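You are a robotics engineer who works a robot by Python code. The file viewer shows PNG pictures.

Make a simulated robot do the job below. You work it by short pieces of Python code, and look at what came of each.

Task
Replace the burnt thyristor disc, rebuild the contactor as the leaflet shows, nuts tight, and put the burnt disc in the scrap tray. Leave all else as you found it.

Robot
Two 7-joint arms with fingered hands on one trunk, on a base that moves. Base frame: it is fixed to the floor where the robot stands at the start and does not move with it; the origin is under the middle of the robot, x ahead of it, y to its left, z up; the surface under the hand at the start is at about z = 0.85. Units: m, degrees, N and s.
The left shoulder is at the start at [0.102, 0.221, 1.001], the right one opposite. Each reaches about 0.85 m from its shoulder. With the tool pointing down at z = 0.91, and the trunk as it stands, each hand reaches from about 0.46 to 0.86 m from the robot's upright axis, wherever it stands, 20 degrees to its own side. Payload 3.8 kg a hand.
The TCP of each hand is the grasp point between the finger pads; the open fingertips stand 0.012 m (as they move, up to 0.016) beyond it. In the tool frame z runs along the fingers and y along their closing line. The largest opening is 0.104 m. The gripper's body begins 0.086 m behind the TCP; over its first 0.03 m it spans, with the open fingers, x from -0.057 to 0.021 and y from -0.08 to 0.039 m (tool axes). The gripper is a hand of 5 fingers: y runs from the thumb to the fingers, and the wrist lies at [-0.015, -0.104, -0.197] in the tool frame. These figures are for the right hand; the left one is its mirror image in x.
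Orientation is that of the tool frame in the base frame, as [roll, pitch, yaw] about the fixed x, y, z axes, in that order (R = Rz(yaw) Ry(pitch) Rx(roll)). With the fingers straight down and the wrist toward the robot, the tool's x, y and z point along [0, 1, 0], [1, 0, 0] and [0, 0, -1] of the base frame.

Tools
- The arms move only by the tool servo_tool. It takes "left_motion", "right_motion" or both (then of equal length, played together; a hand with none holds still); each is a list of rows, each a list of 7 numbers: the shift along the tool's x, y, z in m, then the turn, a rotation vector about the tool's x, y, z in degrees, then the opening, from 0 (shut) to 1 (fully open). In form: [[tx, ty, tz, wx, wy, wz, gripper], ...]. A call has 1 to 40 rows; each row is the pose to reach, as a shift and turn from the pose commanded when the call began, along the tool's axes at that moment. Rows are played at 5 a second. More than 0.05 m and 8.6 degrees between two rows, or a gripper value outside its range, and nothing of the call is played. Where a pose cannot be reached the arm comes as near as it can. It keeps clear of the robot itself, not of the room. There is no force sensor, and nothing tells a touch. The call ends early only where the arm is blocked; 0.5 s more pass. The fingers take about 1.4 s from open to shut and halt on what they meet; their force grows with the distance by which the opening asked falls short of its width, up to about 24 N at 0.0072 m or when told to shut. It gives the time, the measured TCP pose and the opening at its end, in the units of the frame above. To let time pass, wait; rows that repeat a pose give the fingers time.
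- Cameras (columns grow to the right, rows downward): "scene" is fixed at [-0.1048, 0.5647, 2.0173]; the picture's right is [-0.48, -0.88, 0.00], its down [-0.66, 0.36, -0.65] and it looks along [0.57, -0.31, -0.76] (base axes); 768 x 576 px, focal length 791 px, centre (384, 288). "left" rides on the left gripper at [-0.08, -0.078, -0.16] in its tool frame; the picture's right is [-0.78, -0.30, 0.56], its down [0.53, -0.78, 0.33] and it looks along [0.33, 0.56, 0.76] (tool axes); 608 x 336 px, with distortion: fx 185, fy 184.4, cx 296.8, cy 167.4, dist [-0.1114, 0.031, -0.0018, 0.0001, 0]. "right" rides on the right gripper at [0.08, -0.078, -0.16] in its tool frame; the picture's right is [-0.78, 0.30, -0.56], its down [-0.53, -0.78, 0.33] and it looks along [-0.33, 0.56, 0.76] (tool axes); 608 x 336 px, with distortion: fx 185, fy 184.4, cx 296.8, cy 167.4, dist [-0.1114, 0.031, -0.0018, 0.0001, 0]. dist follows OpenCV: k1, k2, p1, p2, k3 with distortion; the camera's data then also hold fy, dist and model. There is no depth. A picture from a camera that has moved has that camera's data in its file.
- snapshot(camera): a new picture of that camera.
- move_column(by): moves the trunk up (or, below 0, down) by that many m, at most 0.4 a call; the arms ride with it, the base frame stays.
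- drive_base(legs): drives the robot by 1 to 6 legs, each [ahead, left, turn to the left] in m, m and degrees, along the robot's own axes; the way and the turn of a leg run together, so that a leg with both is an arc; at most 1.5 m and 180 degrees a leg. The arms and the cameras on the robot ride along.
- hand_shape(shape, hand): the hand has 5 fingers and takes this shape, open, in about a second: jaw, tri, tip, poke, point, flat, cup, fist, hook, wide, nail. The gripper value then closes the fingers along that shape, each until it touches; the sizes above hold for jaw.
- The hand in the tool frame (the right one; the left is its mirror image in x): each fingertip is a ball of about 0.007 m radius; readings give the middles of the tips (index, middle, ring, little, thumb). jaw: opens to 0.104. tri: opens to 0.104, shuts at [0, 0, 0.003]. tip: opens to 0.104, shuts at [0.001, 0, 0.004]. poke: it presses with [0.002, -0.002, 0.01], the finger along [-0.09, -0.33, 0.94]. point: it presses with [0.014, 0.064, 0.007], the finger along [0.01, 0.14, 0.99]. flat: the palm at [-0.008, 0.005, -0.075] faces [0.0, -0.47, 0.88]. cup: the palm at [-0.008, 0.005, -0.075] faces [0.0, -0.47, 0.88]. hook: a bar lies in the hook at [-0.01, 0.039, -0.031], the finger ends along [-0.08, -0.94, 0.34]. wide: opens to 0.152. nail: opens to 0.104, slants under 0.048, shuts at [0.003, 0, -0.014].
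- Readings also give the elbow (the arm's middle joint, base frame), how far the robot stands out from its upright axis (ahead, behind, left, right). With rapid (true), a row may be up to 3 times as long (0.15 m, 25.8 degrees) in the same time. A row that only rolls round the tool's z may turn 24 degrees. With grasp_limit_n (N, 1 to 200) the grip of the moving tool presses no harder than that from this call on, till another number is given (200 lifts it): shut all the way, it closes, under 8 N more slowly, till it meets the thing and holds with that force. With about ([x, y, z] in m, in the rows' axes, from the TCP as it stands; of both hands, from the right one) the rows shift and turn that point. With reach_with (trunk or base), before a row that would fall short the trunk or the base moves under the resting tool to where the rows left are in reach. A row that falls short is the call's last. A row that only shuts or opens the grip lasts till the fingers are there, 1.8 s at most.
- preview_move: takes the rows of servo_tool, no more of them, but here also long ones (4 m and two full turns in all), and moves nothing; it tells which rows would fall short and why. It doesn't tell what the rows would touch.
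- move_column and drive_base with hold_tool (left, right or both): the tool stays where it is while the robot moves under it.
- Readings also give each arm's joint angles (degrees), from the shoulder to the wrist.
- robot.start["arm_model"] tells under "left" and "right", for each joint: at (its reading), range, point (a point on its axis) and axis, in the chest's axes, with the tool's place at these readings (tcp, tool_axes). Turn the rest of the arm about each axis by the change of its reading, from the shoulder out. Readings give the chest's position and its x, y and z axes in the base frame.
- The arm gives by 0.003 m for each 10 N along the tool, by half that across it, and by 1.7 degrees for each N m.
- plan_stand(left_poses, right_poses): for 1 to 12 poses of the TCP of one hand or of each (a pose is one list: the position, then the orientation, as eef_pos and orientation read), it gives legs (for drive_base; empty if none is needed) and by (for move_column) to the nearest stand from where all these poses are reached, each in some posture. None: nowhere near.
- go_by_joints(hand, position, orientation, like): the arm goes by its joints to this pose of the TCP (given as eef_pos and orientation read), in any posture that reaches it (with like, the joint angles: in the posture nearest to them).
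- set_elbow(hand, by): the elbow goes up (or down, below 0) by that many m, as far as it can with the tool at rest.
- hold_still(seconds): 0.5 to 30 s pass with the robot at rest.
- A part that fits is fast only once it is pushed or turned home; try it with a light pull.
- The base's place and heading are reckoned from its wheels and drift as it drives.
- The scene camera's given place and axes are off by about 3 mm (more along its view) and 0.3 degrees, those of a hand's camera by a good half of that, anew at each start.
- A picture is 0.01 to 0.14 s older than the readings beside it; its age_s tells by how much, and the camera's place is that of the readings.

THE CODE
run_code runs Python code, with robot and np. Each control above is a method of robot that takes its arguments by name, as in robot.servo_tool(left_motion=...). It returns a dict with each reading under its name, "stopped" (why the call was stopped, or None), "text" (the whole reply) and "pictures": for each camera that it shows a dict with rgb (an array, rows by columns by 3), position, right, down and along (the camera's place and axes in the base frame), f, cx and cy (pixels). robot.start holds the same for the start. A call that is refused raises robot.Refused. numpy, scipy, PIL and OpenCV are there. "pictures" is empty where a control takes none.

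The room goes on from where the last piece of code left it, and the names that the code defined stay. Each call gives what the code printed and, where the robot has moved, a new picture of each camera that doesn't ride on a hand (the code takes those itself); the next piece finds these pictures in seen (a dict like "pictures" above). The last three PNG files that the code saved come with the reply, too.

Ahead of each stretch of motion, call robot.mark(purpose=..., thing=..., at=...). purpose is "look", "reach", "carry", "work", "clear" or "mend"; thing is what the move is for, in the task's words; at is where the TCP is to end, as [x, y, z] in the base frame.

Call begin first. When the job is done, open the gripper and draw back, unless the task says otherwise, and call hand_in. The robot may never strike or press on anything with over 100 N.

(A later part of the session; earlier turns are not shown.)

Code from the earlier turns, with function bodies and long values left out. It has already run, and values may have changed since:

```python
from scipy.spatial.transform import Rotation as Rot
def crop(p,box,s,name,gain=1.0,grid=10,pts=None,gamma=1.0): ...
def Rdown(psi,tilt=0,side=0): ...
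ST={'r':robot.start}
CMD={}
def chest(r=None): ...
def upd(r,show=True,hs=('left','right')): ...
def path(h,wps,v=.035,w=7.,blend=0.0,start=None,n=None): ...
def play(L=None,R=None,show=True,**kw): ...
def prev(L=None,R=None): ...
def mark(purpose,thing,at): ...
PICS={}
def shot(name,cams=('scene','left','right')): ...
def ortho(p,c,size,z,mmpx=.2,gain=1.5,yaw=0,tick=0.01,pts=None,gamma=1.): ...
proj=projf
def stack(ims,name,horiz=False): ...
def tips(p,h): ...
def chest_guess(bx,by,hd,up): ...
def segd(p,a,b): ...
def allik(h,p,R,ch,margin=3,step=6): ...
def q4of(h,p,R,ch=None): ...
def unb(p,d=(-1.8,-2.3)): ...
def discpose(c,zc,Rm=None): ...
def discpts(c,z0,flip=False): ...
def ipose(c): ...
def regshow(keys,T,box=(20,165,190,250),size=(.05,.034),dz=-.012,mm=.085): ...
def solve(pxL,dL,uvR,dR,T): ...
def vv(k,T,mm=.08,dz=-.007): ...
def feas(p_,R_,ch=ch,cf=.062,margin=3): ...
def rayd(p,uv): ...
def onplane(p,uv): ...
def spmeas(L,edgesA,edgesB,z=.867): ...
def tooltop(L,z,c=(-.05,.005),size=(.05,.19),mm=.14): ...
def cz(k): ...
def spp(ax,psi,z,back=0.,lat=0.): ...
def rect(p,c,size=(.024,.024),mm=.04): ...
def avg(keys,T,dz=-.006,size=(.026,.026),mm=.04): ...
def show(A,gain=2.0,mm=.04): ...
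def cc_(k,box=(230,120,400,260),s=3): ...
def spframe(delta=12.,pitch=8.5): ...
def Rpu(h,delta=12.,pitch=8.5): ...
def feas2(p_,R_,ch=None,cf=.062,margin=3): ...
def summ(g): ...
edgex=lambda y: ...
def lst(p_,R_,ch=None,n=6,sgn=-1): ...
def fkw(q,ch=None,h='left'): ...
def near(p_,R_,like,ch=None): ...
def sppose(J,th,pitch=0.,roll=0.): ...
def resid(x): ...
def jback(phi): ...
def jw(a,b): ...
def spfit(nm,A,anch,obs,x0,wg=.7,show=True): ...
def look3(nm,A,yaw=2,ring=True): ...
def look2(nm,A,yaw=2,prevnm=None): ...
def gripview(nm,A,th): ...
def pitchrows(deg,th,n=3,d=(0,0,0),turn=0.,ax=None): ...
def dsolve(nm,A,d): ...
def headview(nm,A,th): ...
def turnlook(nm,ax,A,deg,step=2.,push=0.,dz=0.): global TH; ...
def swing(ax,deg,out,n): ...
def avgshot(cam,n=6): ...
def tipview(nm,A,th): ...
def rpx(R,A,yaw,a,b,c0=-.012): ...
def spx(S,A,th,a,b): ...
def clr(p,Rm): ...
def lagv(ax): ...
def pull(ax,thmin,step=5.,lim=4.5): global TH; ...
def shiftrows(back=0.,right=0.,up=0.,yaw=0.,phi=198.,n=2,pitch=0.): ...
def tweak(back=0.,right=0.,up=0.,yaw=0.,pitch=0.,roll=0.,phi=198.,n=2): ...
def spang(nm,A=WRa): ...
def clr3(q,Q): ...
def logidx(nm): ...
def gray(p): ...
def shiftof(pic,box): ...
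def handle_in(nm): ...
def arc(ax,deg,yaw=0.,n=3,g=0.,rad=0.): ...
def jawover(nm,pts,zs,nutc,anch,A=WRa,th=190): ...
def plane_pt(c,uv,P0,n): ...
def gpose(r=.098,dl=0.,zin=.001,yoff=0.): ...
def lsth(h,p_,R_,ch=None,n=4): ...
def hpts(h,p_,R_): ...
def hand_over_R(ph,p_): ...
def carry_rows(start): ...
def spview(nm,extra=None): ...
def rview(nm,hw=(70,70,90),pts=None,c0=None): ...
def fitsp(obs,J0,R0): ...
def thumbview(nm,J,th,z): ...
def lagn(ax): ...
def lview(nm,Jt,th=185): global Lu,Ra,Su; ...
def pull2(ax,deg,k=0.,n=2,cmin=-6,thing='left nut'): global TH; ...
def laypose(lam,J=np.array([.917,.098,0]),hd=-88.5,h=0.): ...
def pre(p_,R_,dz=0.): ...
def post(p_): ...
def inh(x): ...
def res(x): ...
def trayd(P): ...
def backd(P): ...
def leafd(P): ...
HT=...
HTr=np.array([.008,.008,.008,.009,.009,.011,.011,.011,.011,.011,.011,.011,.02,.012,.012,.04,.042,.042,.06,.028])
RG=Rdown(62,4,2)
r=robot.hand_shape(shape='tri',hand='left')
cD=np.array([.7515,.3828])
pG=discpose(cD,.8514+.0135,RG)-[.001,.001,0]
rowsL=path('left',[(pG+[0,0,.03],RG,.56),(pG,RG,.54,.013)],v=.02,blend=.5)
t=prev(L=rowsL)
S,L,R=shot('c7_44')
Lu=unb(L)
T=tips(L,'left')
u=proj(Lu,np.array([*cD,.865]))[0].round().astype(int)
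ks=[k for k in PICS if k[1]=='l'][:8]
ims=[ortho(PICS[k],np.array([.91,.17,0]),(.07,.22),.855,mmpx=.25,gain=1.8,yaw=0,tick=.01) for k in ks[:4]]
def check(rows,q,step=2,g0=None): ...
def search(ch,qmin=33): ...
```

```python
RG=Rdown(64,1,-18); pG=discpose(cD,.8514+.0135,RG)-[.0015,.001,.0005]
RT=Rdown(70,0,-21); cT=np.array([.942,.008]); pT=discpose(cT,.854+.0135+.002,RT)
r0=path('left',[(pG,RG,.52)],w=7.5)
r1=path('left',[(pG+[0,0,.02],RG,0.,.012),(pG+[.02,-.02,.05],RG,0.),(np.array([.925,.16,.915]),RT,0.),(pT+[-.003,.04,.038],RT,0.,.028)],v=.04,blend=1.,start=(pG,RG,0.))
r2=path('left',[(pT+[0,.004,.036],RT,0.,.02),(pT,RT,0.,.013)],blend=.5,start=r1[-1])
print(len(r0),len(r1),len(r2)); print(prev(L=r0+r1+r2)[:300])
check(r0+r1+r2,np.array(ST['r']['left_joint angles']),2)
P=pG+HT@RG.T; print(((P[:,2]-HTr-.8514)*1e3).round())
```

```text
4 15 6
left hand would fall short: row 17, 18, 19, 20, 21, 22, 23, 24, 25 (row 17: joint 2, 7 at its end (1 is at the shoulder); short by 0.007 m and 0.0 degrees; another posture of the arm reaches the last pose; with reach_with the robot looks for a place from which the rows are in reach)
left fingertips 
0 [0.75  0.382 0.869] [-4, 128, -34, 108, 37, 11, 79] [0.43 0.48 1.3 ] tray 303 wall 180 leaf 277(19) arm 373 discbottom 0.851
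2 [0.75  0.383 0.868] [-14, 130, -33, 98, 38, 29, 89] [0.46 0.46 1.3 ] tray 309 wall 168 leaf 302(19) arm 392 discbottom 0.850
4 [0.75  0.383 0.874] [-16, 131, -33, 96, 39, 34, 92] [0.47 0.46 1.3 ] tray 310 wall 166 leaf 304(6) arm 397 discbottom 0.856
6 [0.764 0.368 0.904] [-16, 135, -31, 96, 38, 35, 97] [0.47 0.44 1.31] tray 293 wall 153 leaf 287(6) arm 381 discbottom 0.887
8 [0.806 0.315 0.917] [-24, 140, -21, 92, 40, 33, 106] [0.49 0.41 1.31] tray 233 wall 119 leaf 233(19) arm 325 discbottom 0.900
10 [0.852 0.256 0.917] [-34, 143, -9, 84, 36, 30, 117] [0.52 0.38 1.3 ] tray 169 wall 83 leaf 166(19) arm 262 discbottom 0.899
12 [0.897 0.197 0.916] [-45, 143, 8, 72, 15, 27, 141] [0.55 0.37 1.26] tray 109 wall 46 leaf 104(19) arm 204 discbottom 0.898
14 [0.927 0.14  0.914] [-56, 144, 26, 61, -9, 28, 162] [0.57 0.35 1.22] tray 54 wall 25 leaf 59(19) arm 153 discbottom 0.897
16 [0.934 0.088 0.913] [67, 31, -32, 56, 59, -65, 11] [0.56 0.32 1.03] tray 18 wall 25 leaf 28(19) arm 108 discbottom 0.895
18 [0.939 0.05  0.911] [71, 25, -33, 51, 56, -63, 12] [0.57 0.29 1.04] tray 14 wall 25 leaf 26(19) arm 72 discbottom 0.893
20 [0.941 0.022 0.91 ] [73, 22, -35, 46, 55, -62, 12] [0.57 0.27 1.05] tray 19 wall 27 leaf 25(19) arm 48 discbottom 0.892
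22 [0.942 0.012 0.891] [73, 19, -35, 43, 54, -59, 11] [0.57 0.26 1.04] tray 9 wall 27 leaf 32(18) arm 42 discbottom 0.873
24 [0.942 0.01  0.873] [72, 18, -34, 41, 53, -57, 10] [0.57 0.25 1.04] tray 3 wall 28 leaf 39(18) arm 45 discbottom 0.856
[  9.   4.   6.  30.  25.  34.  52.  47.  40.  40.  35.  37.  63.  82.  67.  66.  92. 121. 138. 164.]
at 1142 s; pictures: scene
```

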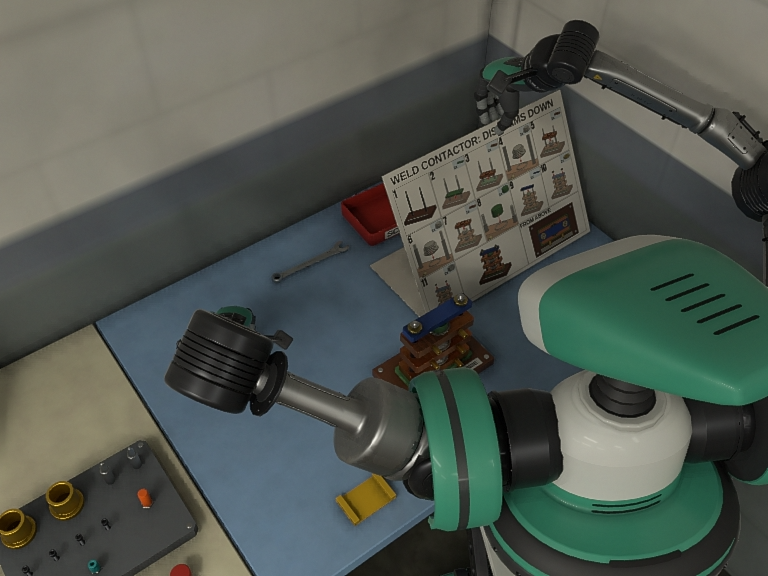

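```python
pM=np.array([.83,.285,.917]); RM=Rdown(66,1,-19)
g=[a for a in allik('left',pM,RM,chest(),step=6) if a[1]>.062 and a[2][1]>.33 and a[2][2]>1.0]
for a in sorted(g,key=lambda a:(np.sign(a[0][5]),a[2][2])): print(a[0].round().astype(int).tolist(),a[2].round(2))
print()
g=[a for a in allik('left',pT,RT,chest(),step=12) if a[1]>.062]
for a in sorted(g,key=lambda a:(np.sign(a[0][5]),a[2][2])): print(a[0].round().astype(int).tolist(),a[2].round(2),round(a[1],3))
```

```text
[29, 57, 0, 88, 77, -72, 1] [0.46 0.48 1.01]
[29, 62, -5, 88, 81, -68, 2] [0.45 0.49 1.02]
[30, 66, -10, 88, 85, -64, 2] [0.45 0.5  1.04]
[33, 70, -17, 88, 90, -60, 2] [0.45 0.5  1.06]
[38, 75, -26, 88, 94, -56, 2] [0.45 0.51 1.08]
[49, 78, -40, 88, 99, -52, 2] [0.45 0.51 1.1 ]
[68, 81, -63, 88, 104, -48, 0] [0.46 0.52 1.12]
[97, 82, -96, 88, 110, -44, -1] [0.46 0.52 1.14]
[-56, 100, 54, 88, 116, -41, -3] [0.46 0.51 1.16]
[124, 80, -126, 88, 116, -41, -3] [0.46 0.51 1.16]
[-41, 103, 34, 88, 123, -37, -6] [0.46 0.51 1.18]
[-33, 107, 22, 88, 131, -34, -11] [0.47 0.5  1.2 ]
[-28, 111, 14, 88, 140, -31, -16] [0.47 0.5  1.22]
[-26, 115, 8, 88, 150, -29, -22] [0.48 0.49 1.23]
[-25, 120, 3, 88, 161, -28, -30] [0.48 0.47 1.25]
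[-27, 137, -12, 88, -151, -29, -63] [0.5  0.41 1.3 ]
[-29, 141, -15, 88, -141, -31, -70] [0.51 0.4  1.3 ]
[-28, 111, 14, 88, -40, 31, 164] [0.47 0.5  1.22]
[-26, 115, 8, 88, -30, 29, 158] [0.48 0.49 1.23]
[-25, 120, 3, 88, -19, 28, 150] [0.48 0.47 1.25]
[-25, 124, -1, 88, -7, 27, 142] [0.49 0.46 1.26]
[-26, 128, -5, 88, 5, 27, 133] [0.49 0.45 1.28]
[-26, 133, -8, 88, 17, 27, 125] [0.5  0.43 1.29]
[-27, 137, -12, 88, 29, 29, 117] [0.5  0.41 1.3 ]
[-29, 141, -15, 88, 39, 31, 110] [0.51 0.4  1.3 ]

[68, 3, 8, 41, 18, -65, -3] [0.55 0.2  1.02] 0.105
[68, 7, -3, 41, 28, -64, 1] [0.56 0.21 1.02] 0.105
[69, -2, 19, 41, 8, -66, -8] [0.55 0.18 1.02] 0.105
[69, 11, -15, 41, 37, -62, 4] [0.56 0.23 1.03] 0.105
[71, -6, 30, 41, -1, -67, -12] [0.55 0.17 1.03] 0.105
[70, 15, -26, 41, 47, -59, 8] [0.57 0.24 1.03] 0.105
[74, -9, 42, 41, -11, -66, -16] [0.54 0.15 1.04] 0.105
[73, 19, -38, 41, 57, -56, 11] [0.57 0.26 1.04] 0.105
[77, -12, 53, 41, -21, -65, -20] [0.54 0.14 1.05] 0.105
[76, 22, -50, 41, 67, -53, 13] [0.58 0.27 1.05] 0.105
[81, -15, 66, 41, -30, -63, -24] [0.54 0.13 1.07] 0.105
[80, 25, -63, 41, 77, -49, 14] [0.58 0.28 1.07] 0.105
[85, -16, 78, 41, -40, -61, -28] [0.54 0.13 1.08] 0.105
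[85, 26, -76, 41, 88, -45, 15] [0.58 0.28 1.08] 0.105
[90, -16, 90, 41, -49, -58, -31] [0.55 0.13 1.1 ] 0.105
[89, 27, -90, 41, 99, -41, 15] [0.59 0.28 1.1 ] 0.105
[94, -16, 103, 41, -59, -55, -34] [0.55 0.13 1.12] 0.105
[94, 26, -103, 41, 112, -37, 13] [0.59 0.28 1.12] 0.105
[99, -14, 115, 41, -69, -52, -36] [0.55 0.13 1.13] 0.105
[99, 25, -116, 41, 126, -34, 10] [0.59 0.27 1.13] 0.105
[102, -12, 127, 41, -80, -48, -38] [0.56 0.14 1.15] 0.105
[103, 23, -129, 41, 142, -31, 5] [0.59 0.26 1.15] 0.105
[106, -9, 139, 41, -91, -44, -38] [0.56 0.15 1.16] 0.105
[106, 19, -141, 41, 159, -29, -2] [0.59 0.25 1.16] 0.105
[77, -12, 53, 41, 159, 65, 160] [0.54 0.14 1.05] 0.105
[76, 22, -50, 41, -113, 53, -167] [0.58 0.27 1.05] 0.105
[81, -15, 66, 41, 150, 63, 156] [0.54 0.13 1.07] 0.105
[80, 25, -63, 41, -103, 49, -166] [0.58 0.28 1.07] 0.105
[85, -16, 78, 41, 140, 61, 152] [0.54 0.13 1.08] 0.105
[85, 26, -76, 41, -92, 45, -165] [0.58 0.28 1.08] 0.105
[90, -16, 90, 41, 131, 58, 149] [0.55 0.13 1.1 ] 0.105
[89, 27, -90, 41, -81, 41, -165] [0.59 0.28 1.1 ] 0.105
[94, -16, 103, 41, 121, 55, 146] [0.55 0.13 1.12] 0.105
[94, 26, -103, 41, -68, 37, -167] [0.59 0.28 1.12] 0.105
[99, -14, 115, 41, 111, 52, 144] [0.55 0.13 1.13] 0.105
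[102, -12, 127, 41, 100, 48, 142] [0.56 0.14 1.15] 0.105
[106, -9, 139, 41, 89, 44, 142] [0.56 0.15 1.16] 0.105
at 1142 s; pictures: none, as the robot has not moved
```

```python
p,Rm=CMD['left']
for R_ in (Rm,Rdown(62,8,2),Rdown(62,4,8)):
    g=[a for a in allik('left',p,R_,chest(),step=4) if a[1]>.062 and a[2][1]>.40 and a[2][2]>1.05 and abs(a[0][0])<100 and -30<a[0][4]<140]
    for a in sorted(g,key=lambda a:-a[2][2])[::2]: print(a[0].round().astype(int).tolist(),a[2].round(2))
    print()
```

```text
[-18, 143, -35, 111, 85, 22, 40] [0.47 0.41 1.33]
[-12, 138, -34, 111, 78, 16, 43] [0.46 0.44 1.33]
[-7, 132, -34, 111, 64, 10, 52] [0.44 0.46 1.31]
[-1, 126, -35, 111, 27, 6, 84] [0.42 0.49 1.3 ]
[11, 118, -39, 111, 122, -9, -18] [0.4  0.52 1.26]
[22, 113, -45, 111, 105, -14, -5] [0.39 0.53 1.24]
[37, 108, -55, 111, 96, -21, -2] [0.38 0.55 1.21]
[59, 105, -71, 111, 90, -27, -1] [0.36 0.55 1.18]
[86, 104, -94, 111, 86, -33, -1] [0.35 0.56 1.15]
[-57, 72, 57, 111, 80, -42, -3] [0.34 0.56 1.1 ]
[-41, 68, 46, 111, 76, -48, -5] [0.34 0.55 1.07]

[-17, 142, -37, 112, 94, 27, 31] [0.47 0.41 1.33]
[-12, 137, -36, 112, 89, 20, 31] [0.45 0.44 1.32]
[-6, 131, -37, 112, 83, 14, 32] [0.44 0.47 1.31]
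[1, 126, -38, 112, 70, 8, 40] [0.42 0.49 1.29]
[9, 120, -41, 112, 20, 3, 86] [0.4  0.51 1.27]
[25, 113, -50, 112, 107, -9, -9] [0.38 0.54 1.24]
[42, 109, -61, 112, 96, -15, -3] [0.37 0.55 1.21]
[63, 106, -77, 112, 90, -22, -2] [0.35 0.56 1.18]
[88, 106, -97, 112, 86, -28, -2] [0.34 0.56 1.15]
[-52, 68, 52, 112, 78, -40, -5] [0.33 0.56 1.08]
[-39, 64, 45, 112, 75, -46, -7] [0.32 0.55 1.05]

[-14, 142, -34, 115, 106, 16, 16] [0.46 0.42 1.34]
[-9, 136, -33, 115, 109, 10, 7] [0.45 0.45 1.33]
[-4, 130, -34, 115, 128, 4, -17] [0.43 0.47 1.31]
[3, 124, -35, 115, 44, -4, 63] [0.42 0.5  1.29]
[11, 119, -38, 115, 70, -9, 32] [0.4  0.52 1.27]
[22, 113, -44, 115, 74, -15, 22] [0.39 0.53 1.24]
[36, 109, -54, 115, 74, -22, 17] [0.37 0.55 1.21]
[58, 105, -71, 115, 73, -28, 13] [0.36 0.55 1.18]
[85, 104, -94, 115, 72, -34, 9] [0.35 0.56 1.15]
[-58, 72, 57, 115, 69, -43, 4] [0.34 0.56 1.1 ]
[-42, 68, 45, 115, 66, -49, 0] [0.34 0.55 1.07]
at 1142 s; pictures: none, as the robot has not moved
```

```python
q0=near(pG+[0,0,.06],RG,np.array([-16,135,-31,96,38,35,97]))[0]; print(q0.round())
for pE in ([.88,.21,.93],[.90,.19,.925]):
  for like in ([85,60,-88,70,105,-43,8],[70,60,-65,70,100,-50,8]):
    a=near(np.array(pE),RT,np.array(like)); q1=a[0]; print('end',pE,q1.round(),a[2].round(2))
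    for t in np.linspace(0,1,7):
        x,R_,P_=fkw(q0+(q1-q0)*t); P=x+HT@R_.T
        print('   ',x.round(3),'tilt from grasp %.0f'%np.degrees(np.arccos((R_@RG.T)[2,2])),'wall %d leaf %d low %d'%((backd(P)-HTr).min()*1e3,(leafd(P)-HTr).min()*1e3,(P[:,2]-HTr-.851).min()*1e3),P_[3].round(2))
```

```text
[-11. 138. -37.  98.  39.  39.  97.]
end [0.88, 0.21, 0.93] [ 92.  67. -87.  78. 101. -47.  12.] [0.51 0.47 1.13]
    [0.75  0.383 0.928] tilt from grasp 0 wall 165 leaf 294 low 64 [0.45 0.44 1.33]
    [0.808 0.468 0.956] tilt from grasp 17 wall 124 leaf 362 low 85 [0.4 0.5 1.3]
    [0.833 0.525 0.941] tilt from grasp 22 wall 96 leaf 382 low 66 [0.38 0.53 1.24]
    [0.852 0.519 0.897] tilt from grasp 18 wall 78 leaf 363 low 25 [0.39 0.55 1.18]
    [0.874 0.446 0.864] tilt from grasp 10 wall 61 leaf 305 low -3 [0.42 0.54 1.14]
    [0.889 0.33  0.874] tilt from grasp 5 wall 52 leaf 215 low 10 [0.47 0.51 1.11]
    [0.88 0.21 0.93] tilt from grasp 3 wall 62 leaf 116 low 65 [0.51 0.47 1.13]
end [0.88, 0.21, 0.93] [ 76.  65. -64.  78.  93. -53.  13.] [0.51 0.46 1.1 ]
    [0.75  0.383 0.928] tilt from grasp 0 wall 165 leaf 294 low 64 [0.45 0.44 1.33]
    [0.814 0.451 0.953] tilt from grasp 17 wall 119 leaf 346 low 81 [0.41 0.49 1.3 ]
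    [0.848 0.501 0.947] tilt from grasp 23 wall 84 leaf 358 low 71 [0.39 0.53 1.25]
    [0.869 0.503 0.914] tilt from grasp 20 wall 63 leaf 342 low 40 [0.4  0.54 1.19]
    [0.887 0.442 0.883] tilt from grasp 12 wall 50 leaf 292 low 14 [0.42 0.54 1.13]
    [0.895 0.334 0.885] tilt from grasp 4 wall 46 leaf 212 low 21 [0.46 0.51 1.1 ]
    [0.88 0.21 0.93] tilt from grasp 3 wall 62 leaf 116 low 65 [0.51 0.47 1.1 ]
end [0.9, 0.19, 0.925] [ 92.  61. -87.  72. 102. -46.  11.] [0.53 0.44 1.13]
    [0.75  0.383 0.928] tilt from grasp 0 wall 165 leaf 294 low 64 [0.45 0.44 1.33]
    [0.811 0.473 0.955] tilt from grasp 17 wall 120 leaf 366 low 83 [0.4 0.5 1.3]
    [0.838 0.533 0.934] tilt from grasp 23 wall 90 leaf 387 low 59 [0.38 0.54 1.24]
    [0.86  0.524 0.884] tilt from grasp 18 wall 69 leaf 367 low 12 [0.39 0.55 1.17]
    [0.887 0.443 0.849] tilt from grasp 10 wall 49 leaf 304 low -18 [0.43 0.53 1.12]
    [0.906 0.318 0.861] tilt from grasp 5 wall 36 leaf 208 low -1 [0.48 0.5  1.11]
    [0.9   0.19  0.925] tilt from grasp 3 wall 45 leaf 97 low 60 [0.53 0.44 1.13]
end [0.9, 0.19, 0.925] [ 77.  59. -65.  72.  91. -53.  12.] [0.53 0.44 1.09]
    [0.75  0.383 0.928] tilt from grasp 0 wall 165 leaf 294 low 64 [0.45 0.44 1.33]
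    [0.818 0.457 0.952] tilt from grasp 18 wall 115 leaf 350 low 81 [0.41 0.5  1.29]
    [0.854 0.511 0.942] tilt from grasp 24 wall 77 leaf 364 low 67 [0.39 0.53 1.24]
    [0.878 0.51  0.904] tilt from grasp 20 wall 54 leaf 347 low 30 [0.4  0.54 1.17]
    [0.9   0.443 0.87 ] tilt from grasp 12 wall 36 leaf 293 low 1 [0.43 0.53 1.12]
    [0.913 0.325 0.874] tilt from grasp 4 wall 29 leaf 205 low 10 [0.48 0.49 1.09]
    [0.9   0.19  0.925] tilt from grasp 3 wall 45 leaf 97 low 60 [0.53 0.44 1.09]
at 1142 s; pictures: none, as the robot has not moved
```

```python
res=[]
for p0,R0_ in ((pG+[0,0,.07],RG),(pG+[-.02,0,.08],RG),(pG+[0,0,.07],Rdown(64,6,-6)),(pG+[0,0,.07],Rdown(64,12,0)),(pG+[0,0,.07],Rdown(64,20,0))):
  a0=near(p0,R0_,np.array([-3,130,-34,105,38,15,80])); q0=a0[0]
  for pE in ([.77,.36,.96],[.80,.32,.96],[.84,.27,.97],[.87,.22,.98]):
    for RE in (Rdown(66,1,-18),Rdown(66,6,-8),Rdown(64,12,0)):
      for a in allik('left',np.array(pE),RE,chest(),step=6):
        q1=a[0]
        if a[1]<.062 or q1[5]>-15 or not 30<q1[0]<110 or not 1.08<a[2][2]<1.25 or a[2][1]<.35: continue
        X=np.array([fkw(q0+(q1-q0)*t)[0] for t in np.linspace(0,1,7)])
        dev=max(segd(x,X[0],X[-1]) for x in X)
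        res.append((round(dev,3),round(X[:,2].min(),3),p0.round(3),q0.round().astype(int).tolist(),pE,Rot.from_matrix(RE).as_euler('xyz',degrees=True).round(),q1.round().astype(int).tolist(),a[2].round(2)))
res.sort(key=lambda a:a[0])
for r_ in res[:12]: print(r_)
print()
for r_ in [r_ for r_ in res if r_[3][5]>25][:8]: print(r_)
```

```text
(np.float64(0.029), np.float64(0.938), array([0.75 , 0.383, 0.938]), [35, 122, -58, 118, 34, 6, 69], [0.8, 0.32, 0.96], array([168.,   0.,  64.]), [31, 105, -34, 111, 89, -27, 13], array([0.39, 0.54, 1.21]))
(np.float64(0.03), np.float64(0.938), array([0.75 , 0.383, 0.938]), [35, 122, -58, 118, 34, 6, 69], [0.77, 0.36, 0.96], array([168.,   0.,  64.]), [42, 114, -49, 114, 104, -22, -1], array([0.35, 0.54, 1.23]))
(np.float64(0.033), np.float64(0.938), array([0.75 , 0.383, 0.938]), [14, 131, -44, 115, 41, 10, 74], [0.8, 0.32, 0.96], array([168.,   0.,  64.]), [31, 105, -34, 111, 89, -27, 13], array([0.39, 0.54, 1.21]))
(np.float64(0.034), np.float64(0.938), array([0.75 , 0.383, 0.938]), [35, 122, -58, 118, 34, 6, 69], [0.8, 0.32, 0.96], array([168.,   0.,  64.]), [47, 101, -46, 111, 86, -32, 13], array([0.39, 0.55, 1.18]))
(np.float64(0.034), np.float64(0.938), array([0.75 , 0.383, 0.938]), [35, 122, -58, 118, 34, 6, 69], [0.84, 0.27, 0.97], array([168.,   0.,  64.]), [32, 78, -17, 104, 70, -52, 14], array([0.44, 0.52, 1.09]))
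(np.float64(0.035), np.float64(0.938), array([0.75 , 0.383, 0.938]), [35, 122, -58, 118, 34, 6, 69], [0.77, 0.36, 0.96], array([168.,   0.,  64.]), [53, 110, -57, 114, 98, -26, 1], array([0.35, 0.55, 1.21]))
(np.float64(0.039), np.float64(0.938), array([0.75 , 0.383, 0.938]), [14, 131, -44, 115, 41, 10, 74], [0.77, 0.36, 0.96], array([168.,   0.,  64.]), [42, 114, -49, 114, 104, -22, -1], array([0.35, 0.54, 1.23]))
(np.float64(0.041), np.float64(0.938), array([0.75 , 0.383, 0.938]), [35, 122, -58, 118, 34, 6, 69], [0.77, 0.36, 0.96], array([168.,   0.,  64.]), [68, 108, -67, 114, 94, -31, 2], array([0.35, 0.56, 1.19]))
(np.float64(0.041), np.float64(0.938), array([0.75 , 0.383, 0.938]), [35, 122, -58, 118, 34, 6, 69], [0.84, 0.27, 0.97], array([168.,   0.,  64.]), [44, 82, -32, 104, 72, -48, 16], array([0.44, 0.52, 1.11]))
(np.float64(0.042), np.float64(0.938), array([0.75 , 0.383, 0.938]), [14, 131, -44, 115, 41, 10, 74], [0.84, 0.27, 0.97], array([168.,   0.,  64.]), [32, 78, -17, 104, 70, -52, 14], array([0.44, 0.52, 1.09]))
(np.float64(0.042), np.float64(0.938), array([0.75 , 0.383, 0.938]), [35, 122, -58, 118, 34, 6, 69], [0.8, 0.32, 0.96], array([168.,   0.,  64.]), [74, 98, -70, 111, 83, -37, 12], array([0.39, 0.55, 1.16]))
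(np.float64(0.043), np.float64(0.938), array([0.75 , 0.383, 0.938]), [14, 131, -44, 115, 41, 10, 74], [0.8, 0.32, 0.96], array([168.,   0.,  64.]), [47, 101, -46, 111, 86, -32, 13], array([0.39, 0.55, 1.18]))

(np.float64(0.066), np.float64(0.948), array([0.73 , 0.383, 0.948]), [-5, 141, -41, 103, 38, 40, 97], [0.8, 0.32, 0.96], array([168.,   0.,  64.]), [31, 105, -34, 111, 89, -27, 13], array([0.39, 0.54, 1.21]))
(np.float64(0.071), np.float64(0.938), array([0.75 , 0.383, 0.938]), [-9, 139, -37, 98, 38, 40, 98], [0.8, 0.32, 0.96], array([168.,   0.,  64.]), [31, 105, -34, 111, 89, -27, 13], array([0.39, 0.54, 1.21]))
(np.float64(0.076), np.float64(0.946), array([0.73 , 0.383, 0.948]), [-5, 141, -41, 103, 38, 40, 97], [0.84, 0.27, 0.97], array([168.,   0.,  64.]), [32, 78, -17, 104, 70, -52, 14], array([0.44, 0.52, 1.09]))
(np.float64(0.078), np.float64(0.948), array([0.73 , 0.383, 0.948]), [-5, 141, -41, 103, 38, 40, 97], [0.77, 0.36, 0.96], array([168.,   0.,  64.]), [42, 114, -49, 114, 104, -22, -1], array([0.35, 0.54, 1.23]))
(np.float64(0.082), np.float64(0.938), array([0.75 , 0.383, 0.938]), [-9, 139, -37, 98, 38, 40, 98], [0.84, 0.27, 0.97], array([168.,   0.,  64.]), [32, 78, -17, 104, 70, -52, 14], array([0.44, 0.52, 1.09]))
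(np.float64(0.082), np.float64(0.948), array([0.73 , 0.383, 0.948]), [-5, 141, -41, 103, 38, 40, 97], [0.8, 0.32, 0.96], array([168.,   0.,  64.]), [47, 101, -46, 111, 86, -32, 13], array([0.39, 0.55, 1.18]))
(np.float64(0.085), np.float64(0.938), array([0.75 , 0.383, 0.938]), [-9, 139, -37, 98, 38, 40, 98], [0.77, 0.36, 0.96], array([168.,   0.,  64.]), [42, 114, -49, 114, 104, -22, -1], array([0.35, 0.54, 1.23]))
(np.float64(0.085), np.float64(0.938), array([0.75 , 0.383, 0.938]), [-9, 139, -37, 98, 38, 40, 98], [0.8, 0.32, 0.96], array([168.,   0.,  64.]), [47, 101, -46, 111, 86, -32, 13], array([0.39, 0.55, 1.18]))
at 1142 s; pictures: none, as the robot has not moved
```

```python
RG=Rdown(64,1,-16); pG=discpose(cD,.8514+.0135,RG)-[.0015,.001,.0005]
r0=path('left',[(pG,RG,.52)],w=7.5)
t=prev(L=r0); assert t.startswith('every'),t
mark('reach','burnt disc',pG); play(L=r0)
play(L=[(pG,RG,0.)]*2,grasp_limit_n=15); print(ST['r']['left_fingertips'])
S,L,R=shot('c7_45'); Lu=unb(L); T=tips(L,'left'); print(T.round(4),np.linalg.norm(T[:,:2]-cD,axis=1).round(4))
u=proj(Lu,np.array([*cD,.865]))[0].round().astype(int)
stack([crop(Lu,(u[0]-50,u[1]-50,u[0]+45,u[1]+50),8,None,gain=2.2,grid=5,pts=proj(Lu,discpts(cD,.8514)))],'a.png',True)
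```

```text
left t=1142.8 p=[0.7518 0.3841 0.8696] o=[179.1  15.9  63.5] w=0.0544 q=[-17, 133, -33, 97, 42, 33, 89] | err mm [2.  1.  1.4] deg [ 0.1  0.1 -0.3]
left t=1144.5 p=[0.7518 0.3842 0.8692] o=[179.1  15.8  63.5] w=0.0361 q=[-17, 133, -33, 97, 42, 33, 88] | err mm [2.  1.1 1. ] deg [ 0.2  0.  -0.3]
[[-0.0084, 0.0232, 0.0032], [0.009, 0.0248, 0.0028], [0.0246, -0.0065, -0.0607], [0.0356, -0.0083, -0.0666], [-0.0003, -0.027, 0.0029]]
[[0.7687 0.3659 0.8688]
 [0.7776 0.3803 0.8644]
 [0.7631 0.4235 0.9208]
 [0.7668 0.4352 0.9235]
 [0.7271 0.3952 0.8661]] [0.0241 0.0262 0.0423 0.0546 0.0273]
at 1144 s; pictures: scene, a.png
```

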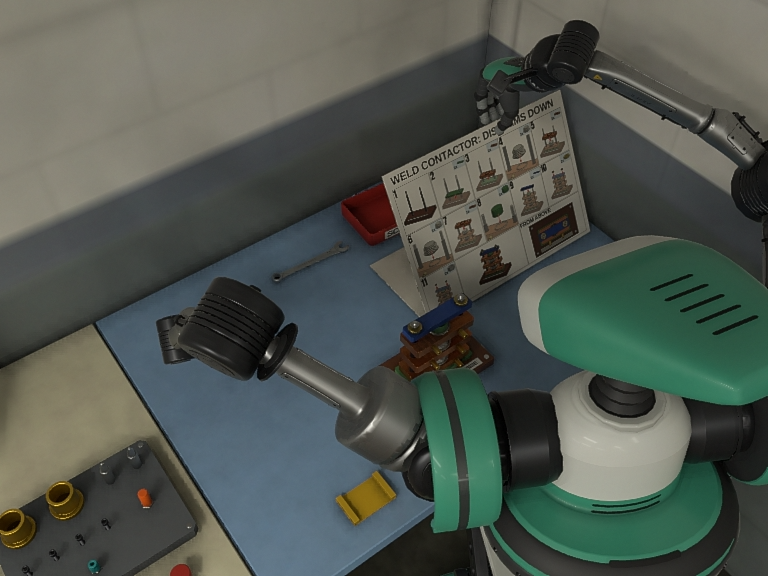

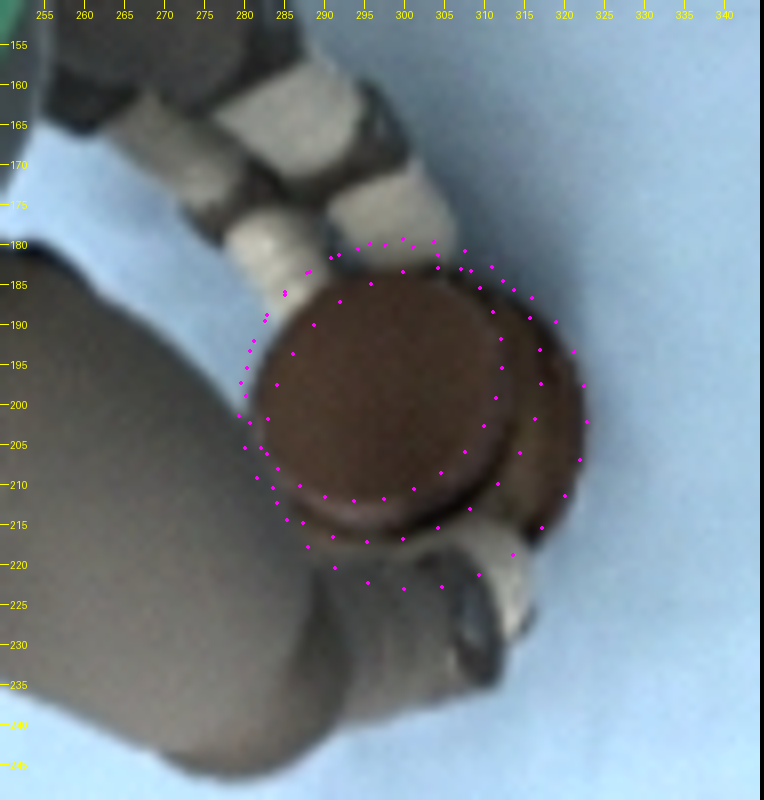

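```python
r1=path('left',[(pG+[0,0,.02],RG,0.,.012),(pG+[0,-.005,.08],RG,0.,.028)],blend=.5)
t=prev(L=r1); assert t.startswith('every'),t
mark('carry','burnt disc',[.942,-.005,.873]); play(L=r1); print(ST['r']['left_fingertips'])
S,L,R=shot('c7_46')
stack([crop(PICS[n,'l'],(250,150,345,250),8,None,gain=2.2,grid=5) for n in ('c7_45','c7_46')],'a.png',True)
q0=np.array(ST['r']['left_joint angles']); res=[]
for pE in ([.80,.32,.96],[.84,.27,.97],[.87,.22,.97],[.89,.19,.97]):
    for RE in (Rdown(66,1,-18),Rdown(66,6,-12),Rdown(66,10,-6)):
      for a in allik('left',np.array(pE),RE,chest(),step=6):
        q1=a[0]
        if a[1]<.062 or q1[5]>-15 or not 30<q1[0]<110 or not 1.08<a[2][2]<1.25 or a[2][1]<.35 or q1[1]>88: continue
        FF=[fkw(q0+(q1-q0)*t) for t in np.linspace(0,1,9)]; X=np.array([f[0] for f in FF])
        dev=max(segd(x,X[0],X[-1]) for x in X); PP=np.vstack([f[0]+HT@f[1].T for f in FF]); rr=np.tile(HTr,9)
        res.append((round(dev,3),round(X[:,2].min(),3),int((backd(PP)-rr).min()*1e3),int((leafd(PP)-rr).min()*1e3),pE,Rot.from_matrix(RE).as_euler('xyz',degrees=True).round(),q1.round().astype(int).tolist(),a[2].round(2)))
res.sort(key=lambda a:a[0])
for r_ in res[:22]: print(r_)
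```

```text
left t=1146.0 p=[0.7513 0.3788 0.9473] o=[179.   15.8  63.4] w=0.0329 q=[-4, 138, -36, 100, 28, 36, 106] | err mm [ 1.5  0.7 -0.9] deg [ 0.2 -0.1 -0.3]
[[-0.0087, 0.0216, 0.0044], [0.0089, 0.0246, 0.0036], [0.0251, -0.0036, -0.0661], [0.0366, -0.0046, -0.071], [-0.0003, -0.0254, 0.0026]]
(np.float64(0.101), np.float64(0.949), 72, 169, [0.84, 0.27, 0.97], array([170.,   6.,  65.]), [37, 78, -21, 101, 77, -53, 13], array([0.45, 0.52, 1.09]))
(np.float64(0.112), np.float64(0.949), 76, 169, [0.84, 0.27, 0.97], array([170.,   6.,  65.]), [51, 82, -38, 101, 80, -48, 14], array([0.45, 0.52, 1.11]))
(np.float64(0.13), np.float64(0.944), 88, 169, [0.84, 0.27, 0.97], array([170.,   6.,  65.]), [88, 85, -79, 101, 84, -44, 15], array([0.45, 0.52, 1.14]))
(np.float64(0.13), np.float64(0.944), 58, 112, [0.87, 0.22, 0.97], array([170.,   6.,  65.]), [65, 71, -50, 95, 73, -53, 18], array([0.49, 0.49, 1.09]))
(np.float64(0.132), np.float64(0.949), 61, 177, [0.84, 0.27, 0.97], array([174.,  12.,  65.]), [48, 78, -32, 95, 87, -55, 9], array([0.46, 0.51, 1.1 ]))
(np.float64(0.132), np.float64(0.936), 63, 112, [0.87, 0.22, 0.97], array([170.,   6.,  65.]), [78, 74, -66, 95, 76, -49, 20], array([0.49, 0.49, 1.12]))
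(np.float64(0.132), np.float64(0.925), 68, 112, [0.87, 0.22, 0.97], array([170.,   6.,  65.]), [95, 75, -85, 95, 80, -45, 21], array([0.49, 0.49, 1.14]))
(np.float64(0.136), np.float64(0.9), 59, 78, [0.89, 0.19, 0.97], array([170.,   6.,  65.]), [108, 68, -101, 89, 82, -41, 24], array([0.51, 0.47, 1.16]))
(np.float64(0.139), np.float64(0.913), 53, 78, [0.89, 0.19, 0.97], array([170.,   6.,  65.]), [96, 68, -87, 89, 78, -45, 23], array([0.51, 0.47, 1.14]))
(np.float64(0.141), np.float64(0.93), 44, 78, [0.89, 0.19, 0.97], array([170.,   6.,  65.]), [74, 65, -59, 89, 71, -53, 20], array([0.51, 0.47, 1.1 ]))
(np.float64(0.141), np.float64(0.923), 48, 78, [0.89, 0.19, 0.97], array([170.,   6.,  65.]), [84, 67, -72, 89, 75, -49, 22], array([0.51, 0.47, 1.12]))
(np.float64(0.142), np.float64(0.949), 69, 177, [0.84, 0.27, 0.97], array([174.,  12.,  65.]), [65, 81, -52, 95, 91, -51, 9], array([0.46, 0.52, 1.12]))
(np.float64(0.149), np.float64(0.943), 45, 120, [0.87, 0.22, 0.97], array([174.,  12.,  65.]), [62, 67, -42, 89, 79, -59, 13], array([0.5 , 0.48, 1.08]))
(np.float64(0.151), np.float64(0.937), 50, 120, [0.87, 0.22, 0.97], array([174.,  12.,  65.]), [71, 70, -55, 89, 83, -55, 14], array([0.5 , 0.48, 1.1 ]))
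(np.float64(0.151), np.float64(0.916), 60, 120, [0.87, 0.22, 0.97], array([174.,  12.,  65.]), [97, 73, -88, 89, 92, -47, 14], array([0.5 , 0.49, 1.14]))
(np.float64(0.152), np.float64(0.932), 81, 177, [0.84, 0.27, 0.97], array([174.,  12.,  65.]), [96, 83, -87, 95, 95, -47, 9], array([0.46, 0.52, 1.14]))
(np.float64(0.152), np.float64(0.928), 54, 120, [0.87, 0.22, 0.97], array([174.,  12.,  65.]), [83, 72, -70, 89, 87, -51, 14], array([0.5 , 0.49, 1.12]))
(np.float64(0.154), np.float64(0.892), 50, 87, [0.89, 0.19, 0.97], array([174.,  12.,  65.]), [108, 66, -102, 83, 95, -43, 16], array([0.52, 0.46, 1.16]))
(np.float64(0.157), np.float64(0.949), 48, 183, [0.84, 0.27, 0.97], array([179.,  18.,  66.]), [51, 72, -31, 88, 91, -64, 7], array([0.47, 0.5 , 1.08]))
(np.float64(0.157), np.float64(0.905), 45, 87, [0.89, 0.19, 0.97], array([174.,  12.,  65.]), [98, 66, -88, 83, 91, -47, 16], array([0.52, 0.46, 1.14]))
(np.float64(0.159), np.float64(0.915), 40, 87, [0.89, 0.19, 0.97], array([174.,  12.,  65.]), [88, 66, -75, 83, 86, -51, 16], array([0.52, 0.46, 1.12]))
(np.float64(0.16), np.float64(0.923), 36, 87, [0.89, 0.19, 0.97], array([174.,  12.,  65.]), [79, 64, -62, 83, 82, -54, 15], array([0.52, 0.46, 1.1 ]))
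at 1146 s; pictures: scene, a.png
```

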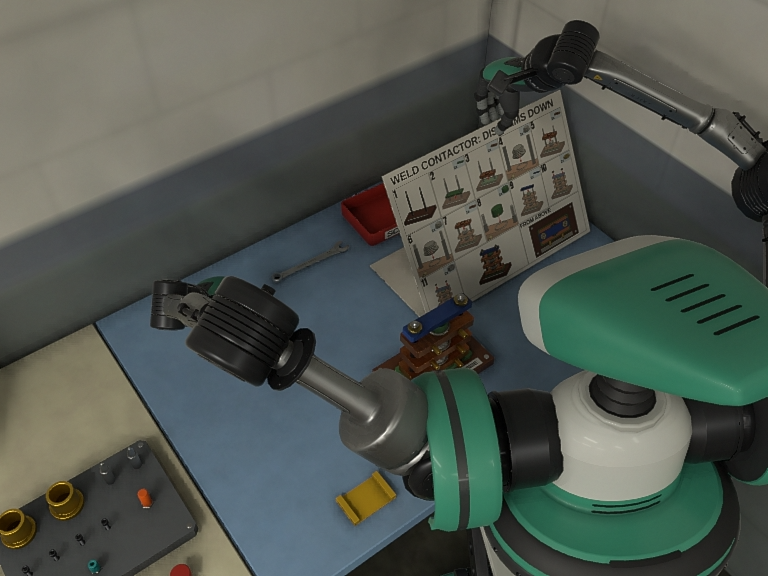

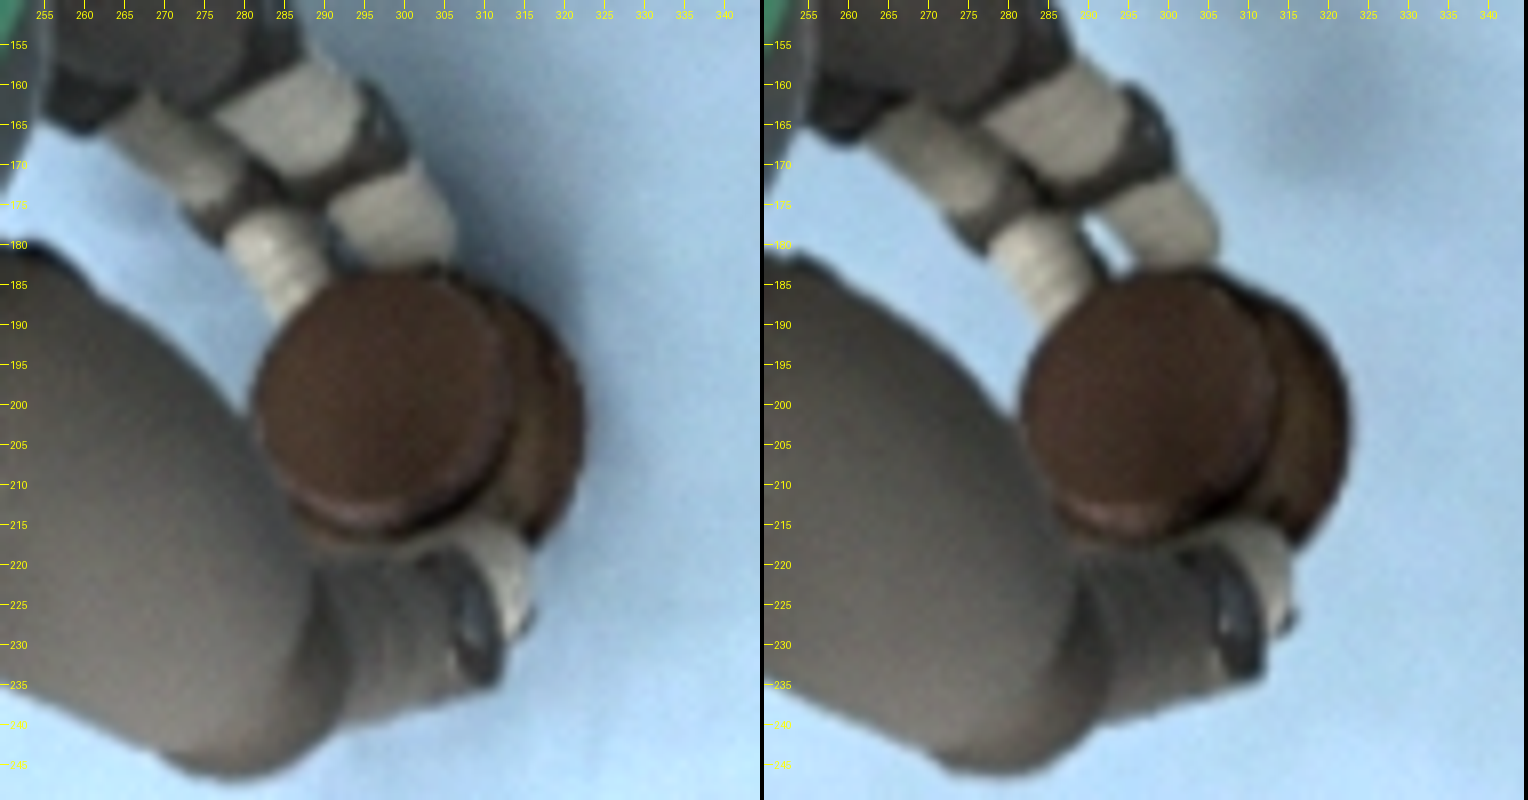

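```python
pE=np.array([.84,.27,.97]); RE=Rdown(66,10,-6)
RT=Rdown(70,0,-20); cT=np.array([.942,-.004]); pT=discpose(cT,.854+.0135+.002,RT)
def lastrows(start):
    return path('left',[(np.array([.922,.14,.922]),RT,0.),(pT+[-.002,.045,.038],RT,0.,.028)],v=.035,blend=1.,start=start)
qE=near(pE,RE,np.array([88,85,-79,101,84,-44,15]))[0]
r1=lastrows((pE,RE,0.)); r2=path('left',[(pT+[0,.005,.035],RT,0.,.02),(pT,RT,0.,.013)],blend=.5,start=r1[-1])
check(r1+r2,qE,2)
mark('carry','burnt disc',pT)
r=robot.go_by_joints(hand='left',position=pE.tolist(),orientation=Rot.from_matrix(RE).as_euler('xyz',degrees=True).tolist(),like=qE.tolist()); CMD['left']=(pE,RE); upd(r,True,('left',)); print(r['left_elbow'],r['left_fingertips'])
print(prev(L=r1+r2)[:200])
S,L,R=shot('c7_47')
stack([crop(PICS['c7_46','l'],(250,150,345,250),6,None,gain=2.2,grid=5),crop(L,(250,90,608,290),3,None,gain=1.8,grid=20)],'a.png',True)
```

```text
0 [0.848 0.257 0.965] [90, 82, -81, 98, 84, -44, 16] [0.46 0.52 1.14] tray 187 wall 103 leaf 155(19) arm 275 discbottom 0.947
2 [0.88  0.206 0.946] [91, 69, -84, 86, 88, -46, 18] [0.51 0.48 1.13] tray 130 wall 70 leaf 100(19) arm 221 discbottom 0.929
4 [0.912 0.155 0.928] [91, 56, -85, 71, 94, -47, 16] [0.55 0.42 1.12] tray 74 wall 40 leaf 57(19) arm 171 discbottom 0.910
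6 [0.928 0.105 0.918] [91, 46, -85, 60, 95, -47, 17] [0.57 0.38 1.12] tray 29 wall 29 leaf 28(19) arm 125 discbottom 0.900
8 [0.938 0.055 0.913] [91, 37, -85, 53, 94, -46, 18] [0.58 0.33 1.11] tray 16 wall 26 leaf 24(19) arm 78 discbottom 0.895
10 [0.94  0.033 0.911] [92, 33, -86, 49, 93, -46, 19] [0.59 0.31 1.11] tray 18 wall 26 leaf 24(19) arm 57 discbottom 0.893
12 [0.942 0.002 0.903] [91, 27, -85, 43, 93, -45, 19] [0.59 0.28 1.11] tray 14 wall 29 leaf 20(18) arm 30 discbottom 0.886
14 [ 0.942 -0.002  0.879] [88, 25, -84, 40, 92, -44, 17] [0.59 0.27 1.1 ] tray 7 wall 30 leaf 29(18) arm 33 discbottom 0.862
15 [ 0.942 -0.002  0.873] [88, 25, -83, 40, 92, -43, 17] [0.59 0.27 1.09] tray 7 wall 30 leaf 31(18) arm 34 discbottom 0.856
Traceback (most recent call last):
  File "code625", line 9, in <module>
    r=robot.go_by_joints(hand='left',position=pE.tolist(),orientation=Rot.from_matrix(RE).as_euler('xyz',degrees=True).tolist(),like=qE.tolist()); CMD['left']=(pE,RE); upd(r,True,('left',)); print(r['left_elbow'],r['left_fingertips'])
Refused: it found no way there; nothing moved
at 1146 s; pictures: scene
```

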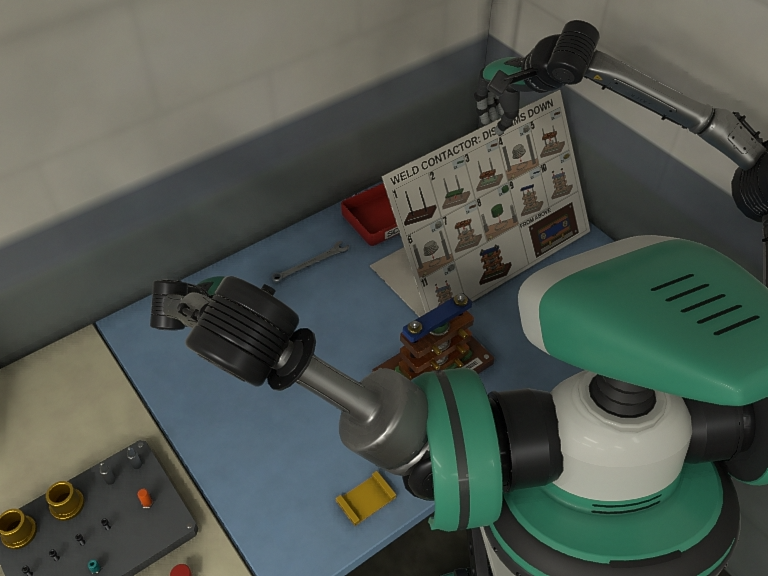

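```python
ok=False
for like in ([51,82,-38,101,80,-48,14],[37,78,-21,101,77,-53,13]):
    try:
        r=robot.go_by_joints(hand='left',position=pE.tolist(),orientation=Rot.from_matrix(RE).as_euler('xyz',degrees=True).tolist(),like=like); ok=True; break
    except robot.Refused as e: print(like,e)
if ok:
    CMD['left']=(pE,RE); upd(r,True,('left',)); print(r['left_elbow'],r['left_fingertips'])
    print(prev(L=r1+r2)[:200]); check(r1+r2,np.array(r['left_joint angles']),3)
    S,L,R=shot('c7_47')
    stack([crop(PICS['c7_46','l'],(250,150,345,250),6,None,gain=2.2,grid=5),crop(L,(250,90,608,290),3,None,gain=1.8,grid=20)],'a.png',True)
```

```text
[51, 82, -38, 101, 80, -48, 14] it found no way there; nothing moved
[37, 78, -21, 101, 77, -53, 13] it found no way there; nothing moved
at 1146 s; pictures: scene
```

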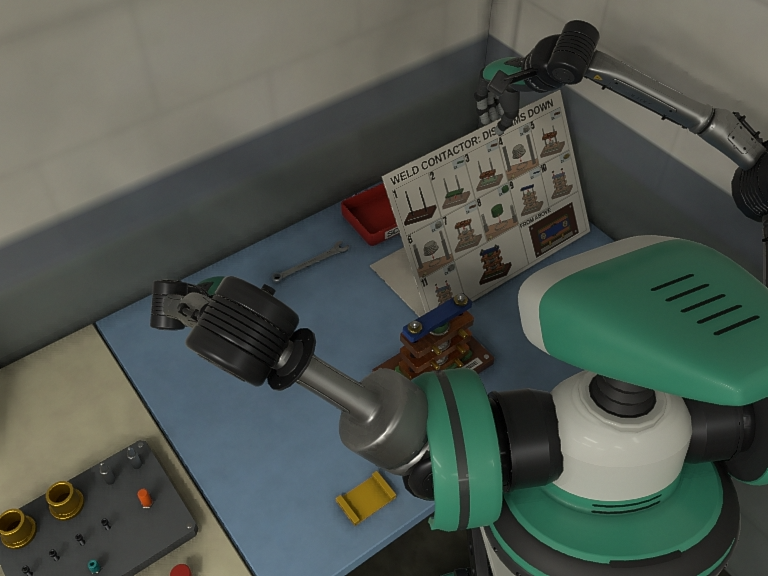

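```python
good=[]
for pA in ([.80,.31,.96],[.84,.26,.95]):
  for tl in (10,20,30,40):
    for sd in (-10,0,10):
      RA=Rdown(68,tl,sd)
      rows=path('left',[(np.array(pA),RA,0.),(np.array([.915,.15,.925]),Rdown(70,tl*.2,-17),0.),(pT+[-.002,.045,.038],RT,0.),(pT+[0,.005,.035],RT,0.),(pT,RT,0.)],v=.035,w=7.5,blend=.7)
      t=prev(L=rows); print(pA,tl,sd,len(rows),t[:110].replace('\n',' '))
      if t.startswith('every'): good.append((pA,tl,sd))
```

```text
[0.8, 0.31, 0.96] 10 -10 15 left hand would fall short: row 11, 12, 13, 14, 15 (row 11: joint 2, 7 at its end (1 is at the shoulder); shor
[0.8, 0.31, 0.96] 10 0 15 left hand would fall short: row 11, 12, 13, 14, 15 (row 11: joint 2, 7 at its end (1 is at the shoulder); shor
[0.8, 0.31, 0.96] 10 10 16 left hand would fall short: row 12, 13, 14, 15, 16 (row 12: joint 2, 7 at its end (1 is at the shoulder); shor
[0.8, 0.31, 0.96] 20 -10 15 left hand would fall short: row 11, 12, 13, 14, 15 (row 11: joint 2, 7 at its end (1 is at the shoulder); shor
[0.8, 0.31, 0.96] 20 0 16 left hand would fall short: row 12, 13, 14, 15, 16 (row 12: joint 2, 7 at its end (1 is at the shoulder); shor
[0.8, 0.31, 0.96] 20 10 17 left hand would fall short: row 13, 14, 15, 16, 17 (row 13: joint 2, 7 at its end (1 is at the shoulder); shor
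[0.8, 0.31, 0.96] 30 -10 17 left hand would fall short: row 13, 14, 15, 16, 17 (row 13: joint 2, 7 at its end (1 is at the shoulder); shor
[0.8, 0.31, 0.96] 30 0 17 every row is in reach left fingertips at the last pose, as now bent (base frame): [[0.96, -0.018, 0.872], [0.9
[0.8, 0.31, 0.96] 30 10 18 every row is in reach left fingertips at the last pose, as now bent (base frame): [[0.96, -0.018, 0.872], [0.9
[0.8, 0.31, 0.96] 40 -10 18 every row is in reach left fingertips at the last pose, as now bent (base frame): [[0.96, -0.018, 0.872], [0.9
[0.8, 0.31, 0.96] 40 0 18 every row is in reach left fingertips at the last pose, as now bent (base frame): [[0.96, -0.018, 0.872], [0.9
[0.8, 0.31, 0.96] 40 10 19 every row is in reach left fingertips at the last pose, as now bent (base frame): [[0.96, -0.018, 0.872], [0.9
[0.84, 0.26, 0.95] 10 -10 15 left hand would fall short: row 11, 12, 13, 14, 15 (row 11: joint 2, 7 at its end (1 is at the shoulder); shor
[0.84, 0.26, 0.95] 10 0 15 left hand would fall short: row 11, 12, 13, 14, 15 (row 11: joint 2, 7 at its end (1 is at the shoulder); shor
[0.84, 0.26, 0.95] 10 10 15 left hand would fall short: row 12, 13, 14, 15 (row 12: joint 1, 2 at its end (1 is at the shoulder); short by
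[0.84, 0.26, 0.95] 20 -10 15 left hand would fall short: row 11, 12, 13, 14, 15 (row 11: joint 2, 7 at its end (1 is at the shoulder); shor
[0.84, 0.26, 0.95] 20 0 15 left hand would fall short: row 11, 12, 13, 14, 15 (row 11: joint 2, 7 at its end (1 is at the shoulder); shor
[0.84, 0.26, 0.95] 20 10 15 left hand would fall short: row 11, 12, 13, 14, 15 (row 11: joint 2, 7 at its end (1 is at the shoulder); shor
[0.84, 0.26, 0.95] 30 -10 15 left hand would fall short: row 11, 12, 13, 14, 15 (row 11: joint 2, 7 at its end (1 is at the shoulder); shor
[0.84, 0.26, 0.95] 30 0 15 left hand would fall short: row 11, 12, 13, 14, 15 (row 11: joint 2, 7 at its end (1 is at the shoulder); shor
[0.84, 0.26, 0.95] 30 10 17 left hand would fall short: row 13, 14, 15, 16, 17 (row 13: joint 2, 7 at its end (1 is at the shoulder); shor
[0.84, 0.26, 0.95] 40 -10 16 every row is in reach left fingertips at the last pose, as now bent (base frame): [[0.96, -0.018, 0.872], [0.9
[0.84, 0.26, 0.95] 40 0 17 every row is in reach left fingertips at the last pose, as now bent (base frame): [[0.96, -0.018, 0.872], [0.9
[0.84, 0.26, 0.95] 40 10 19 every row is in reach left fingertips at the last pose, as now bent (base frame): [[0.96, -0.018, 0.872], [0.9
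at 1146 s; pictures: scene
```

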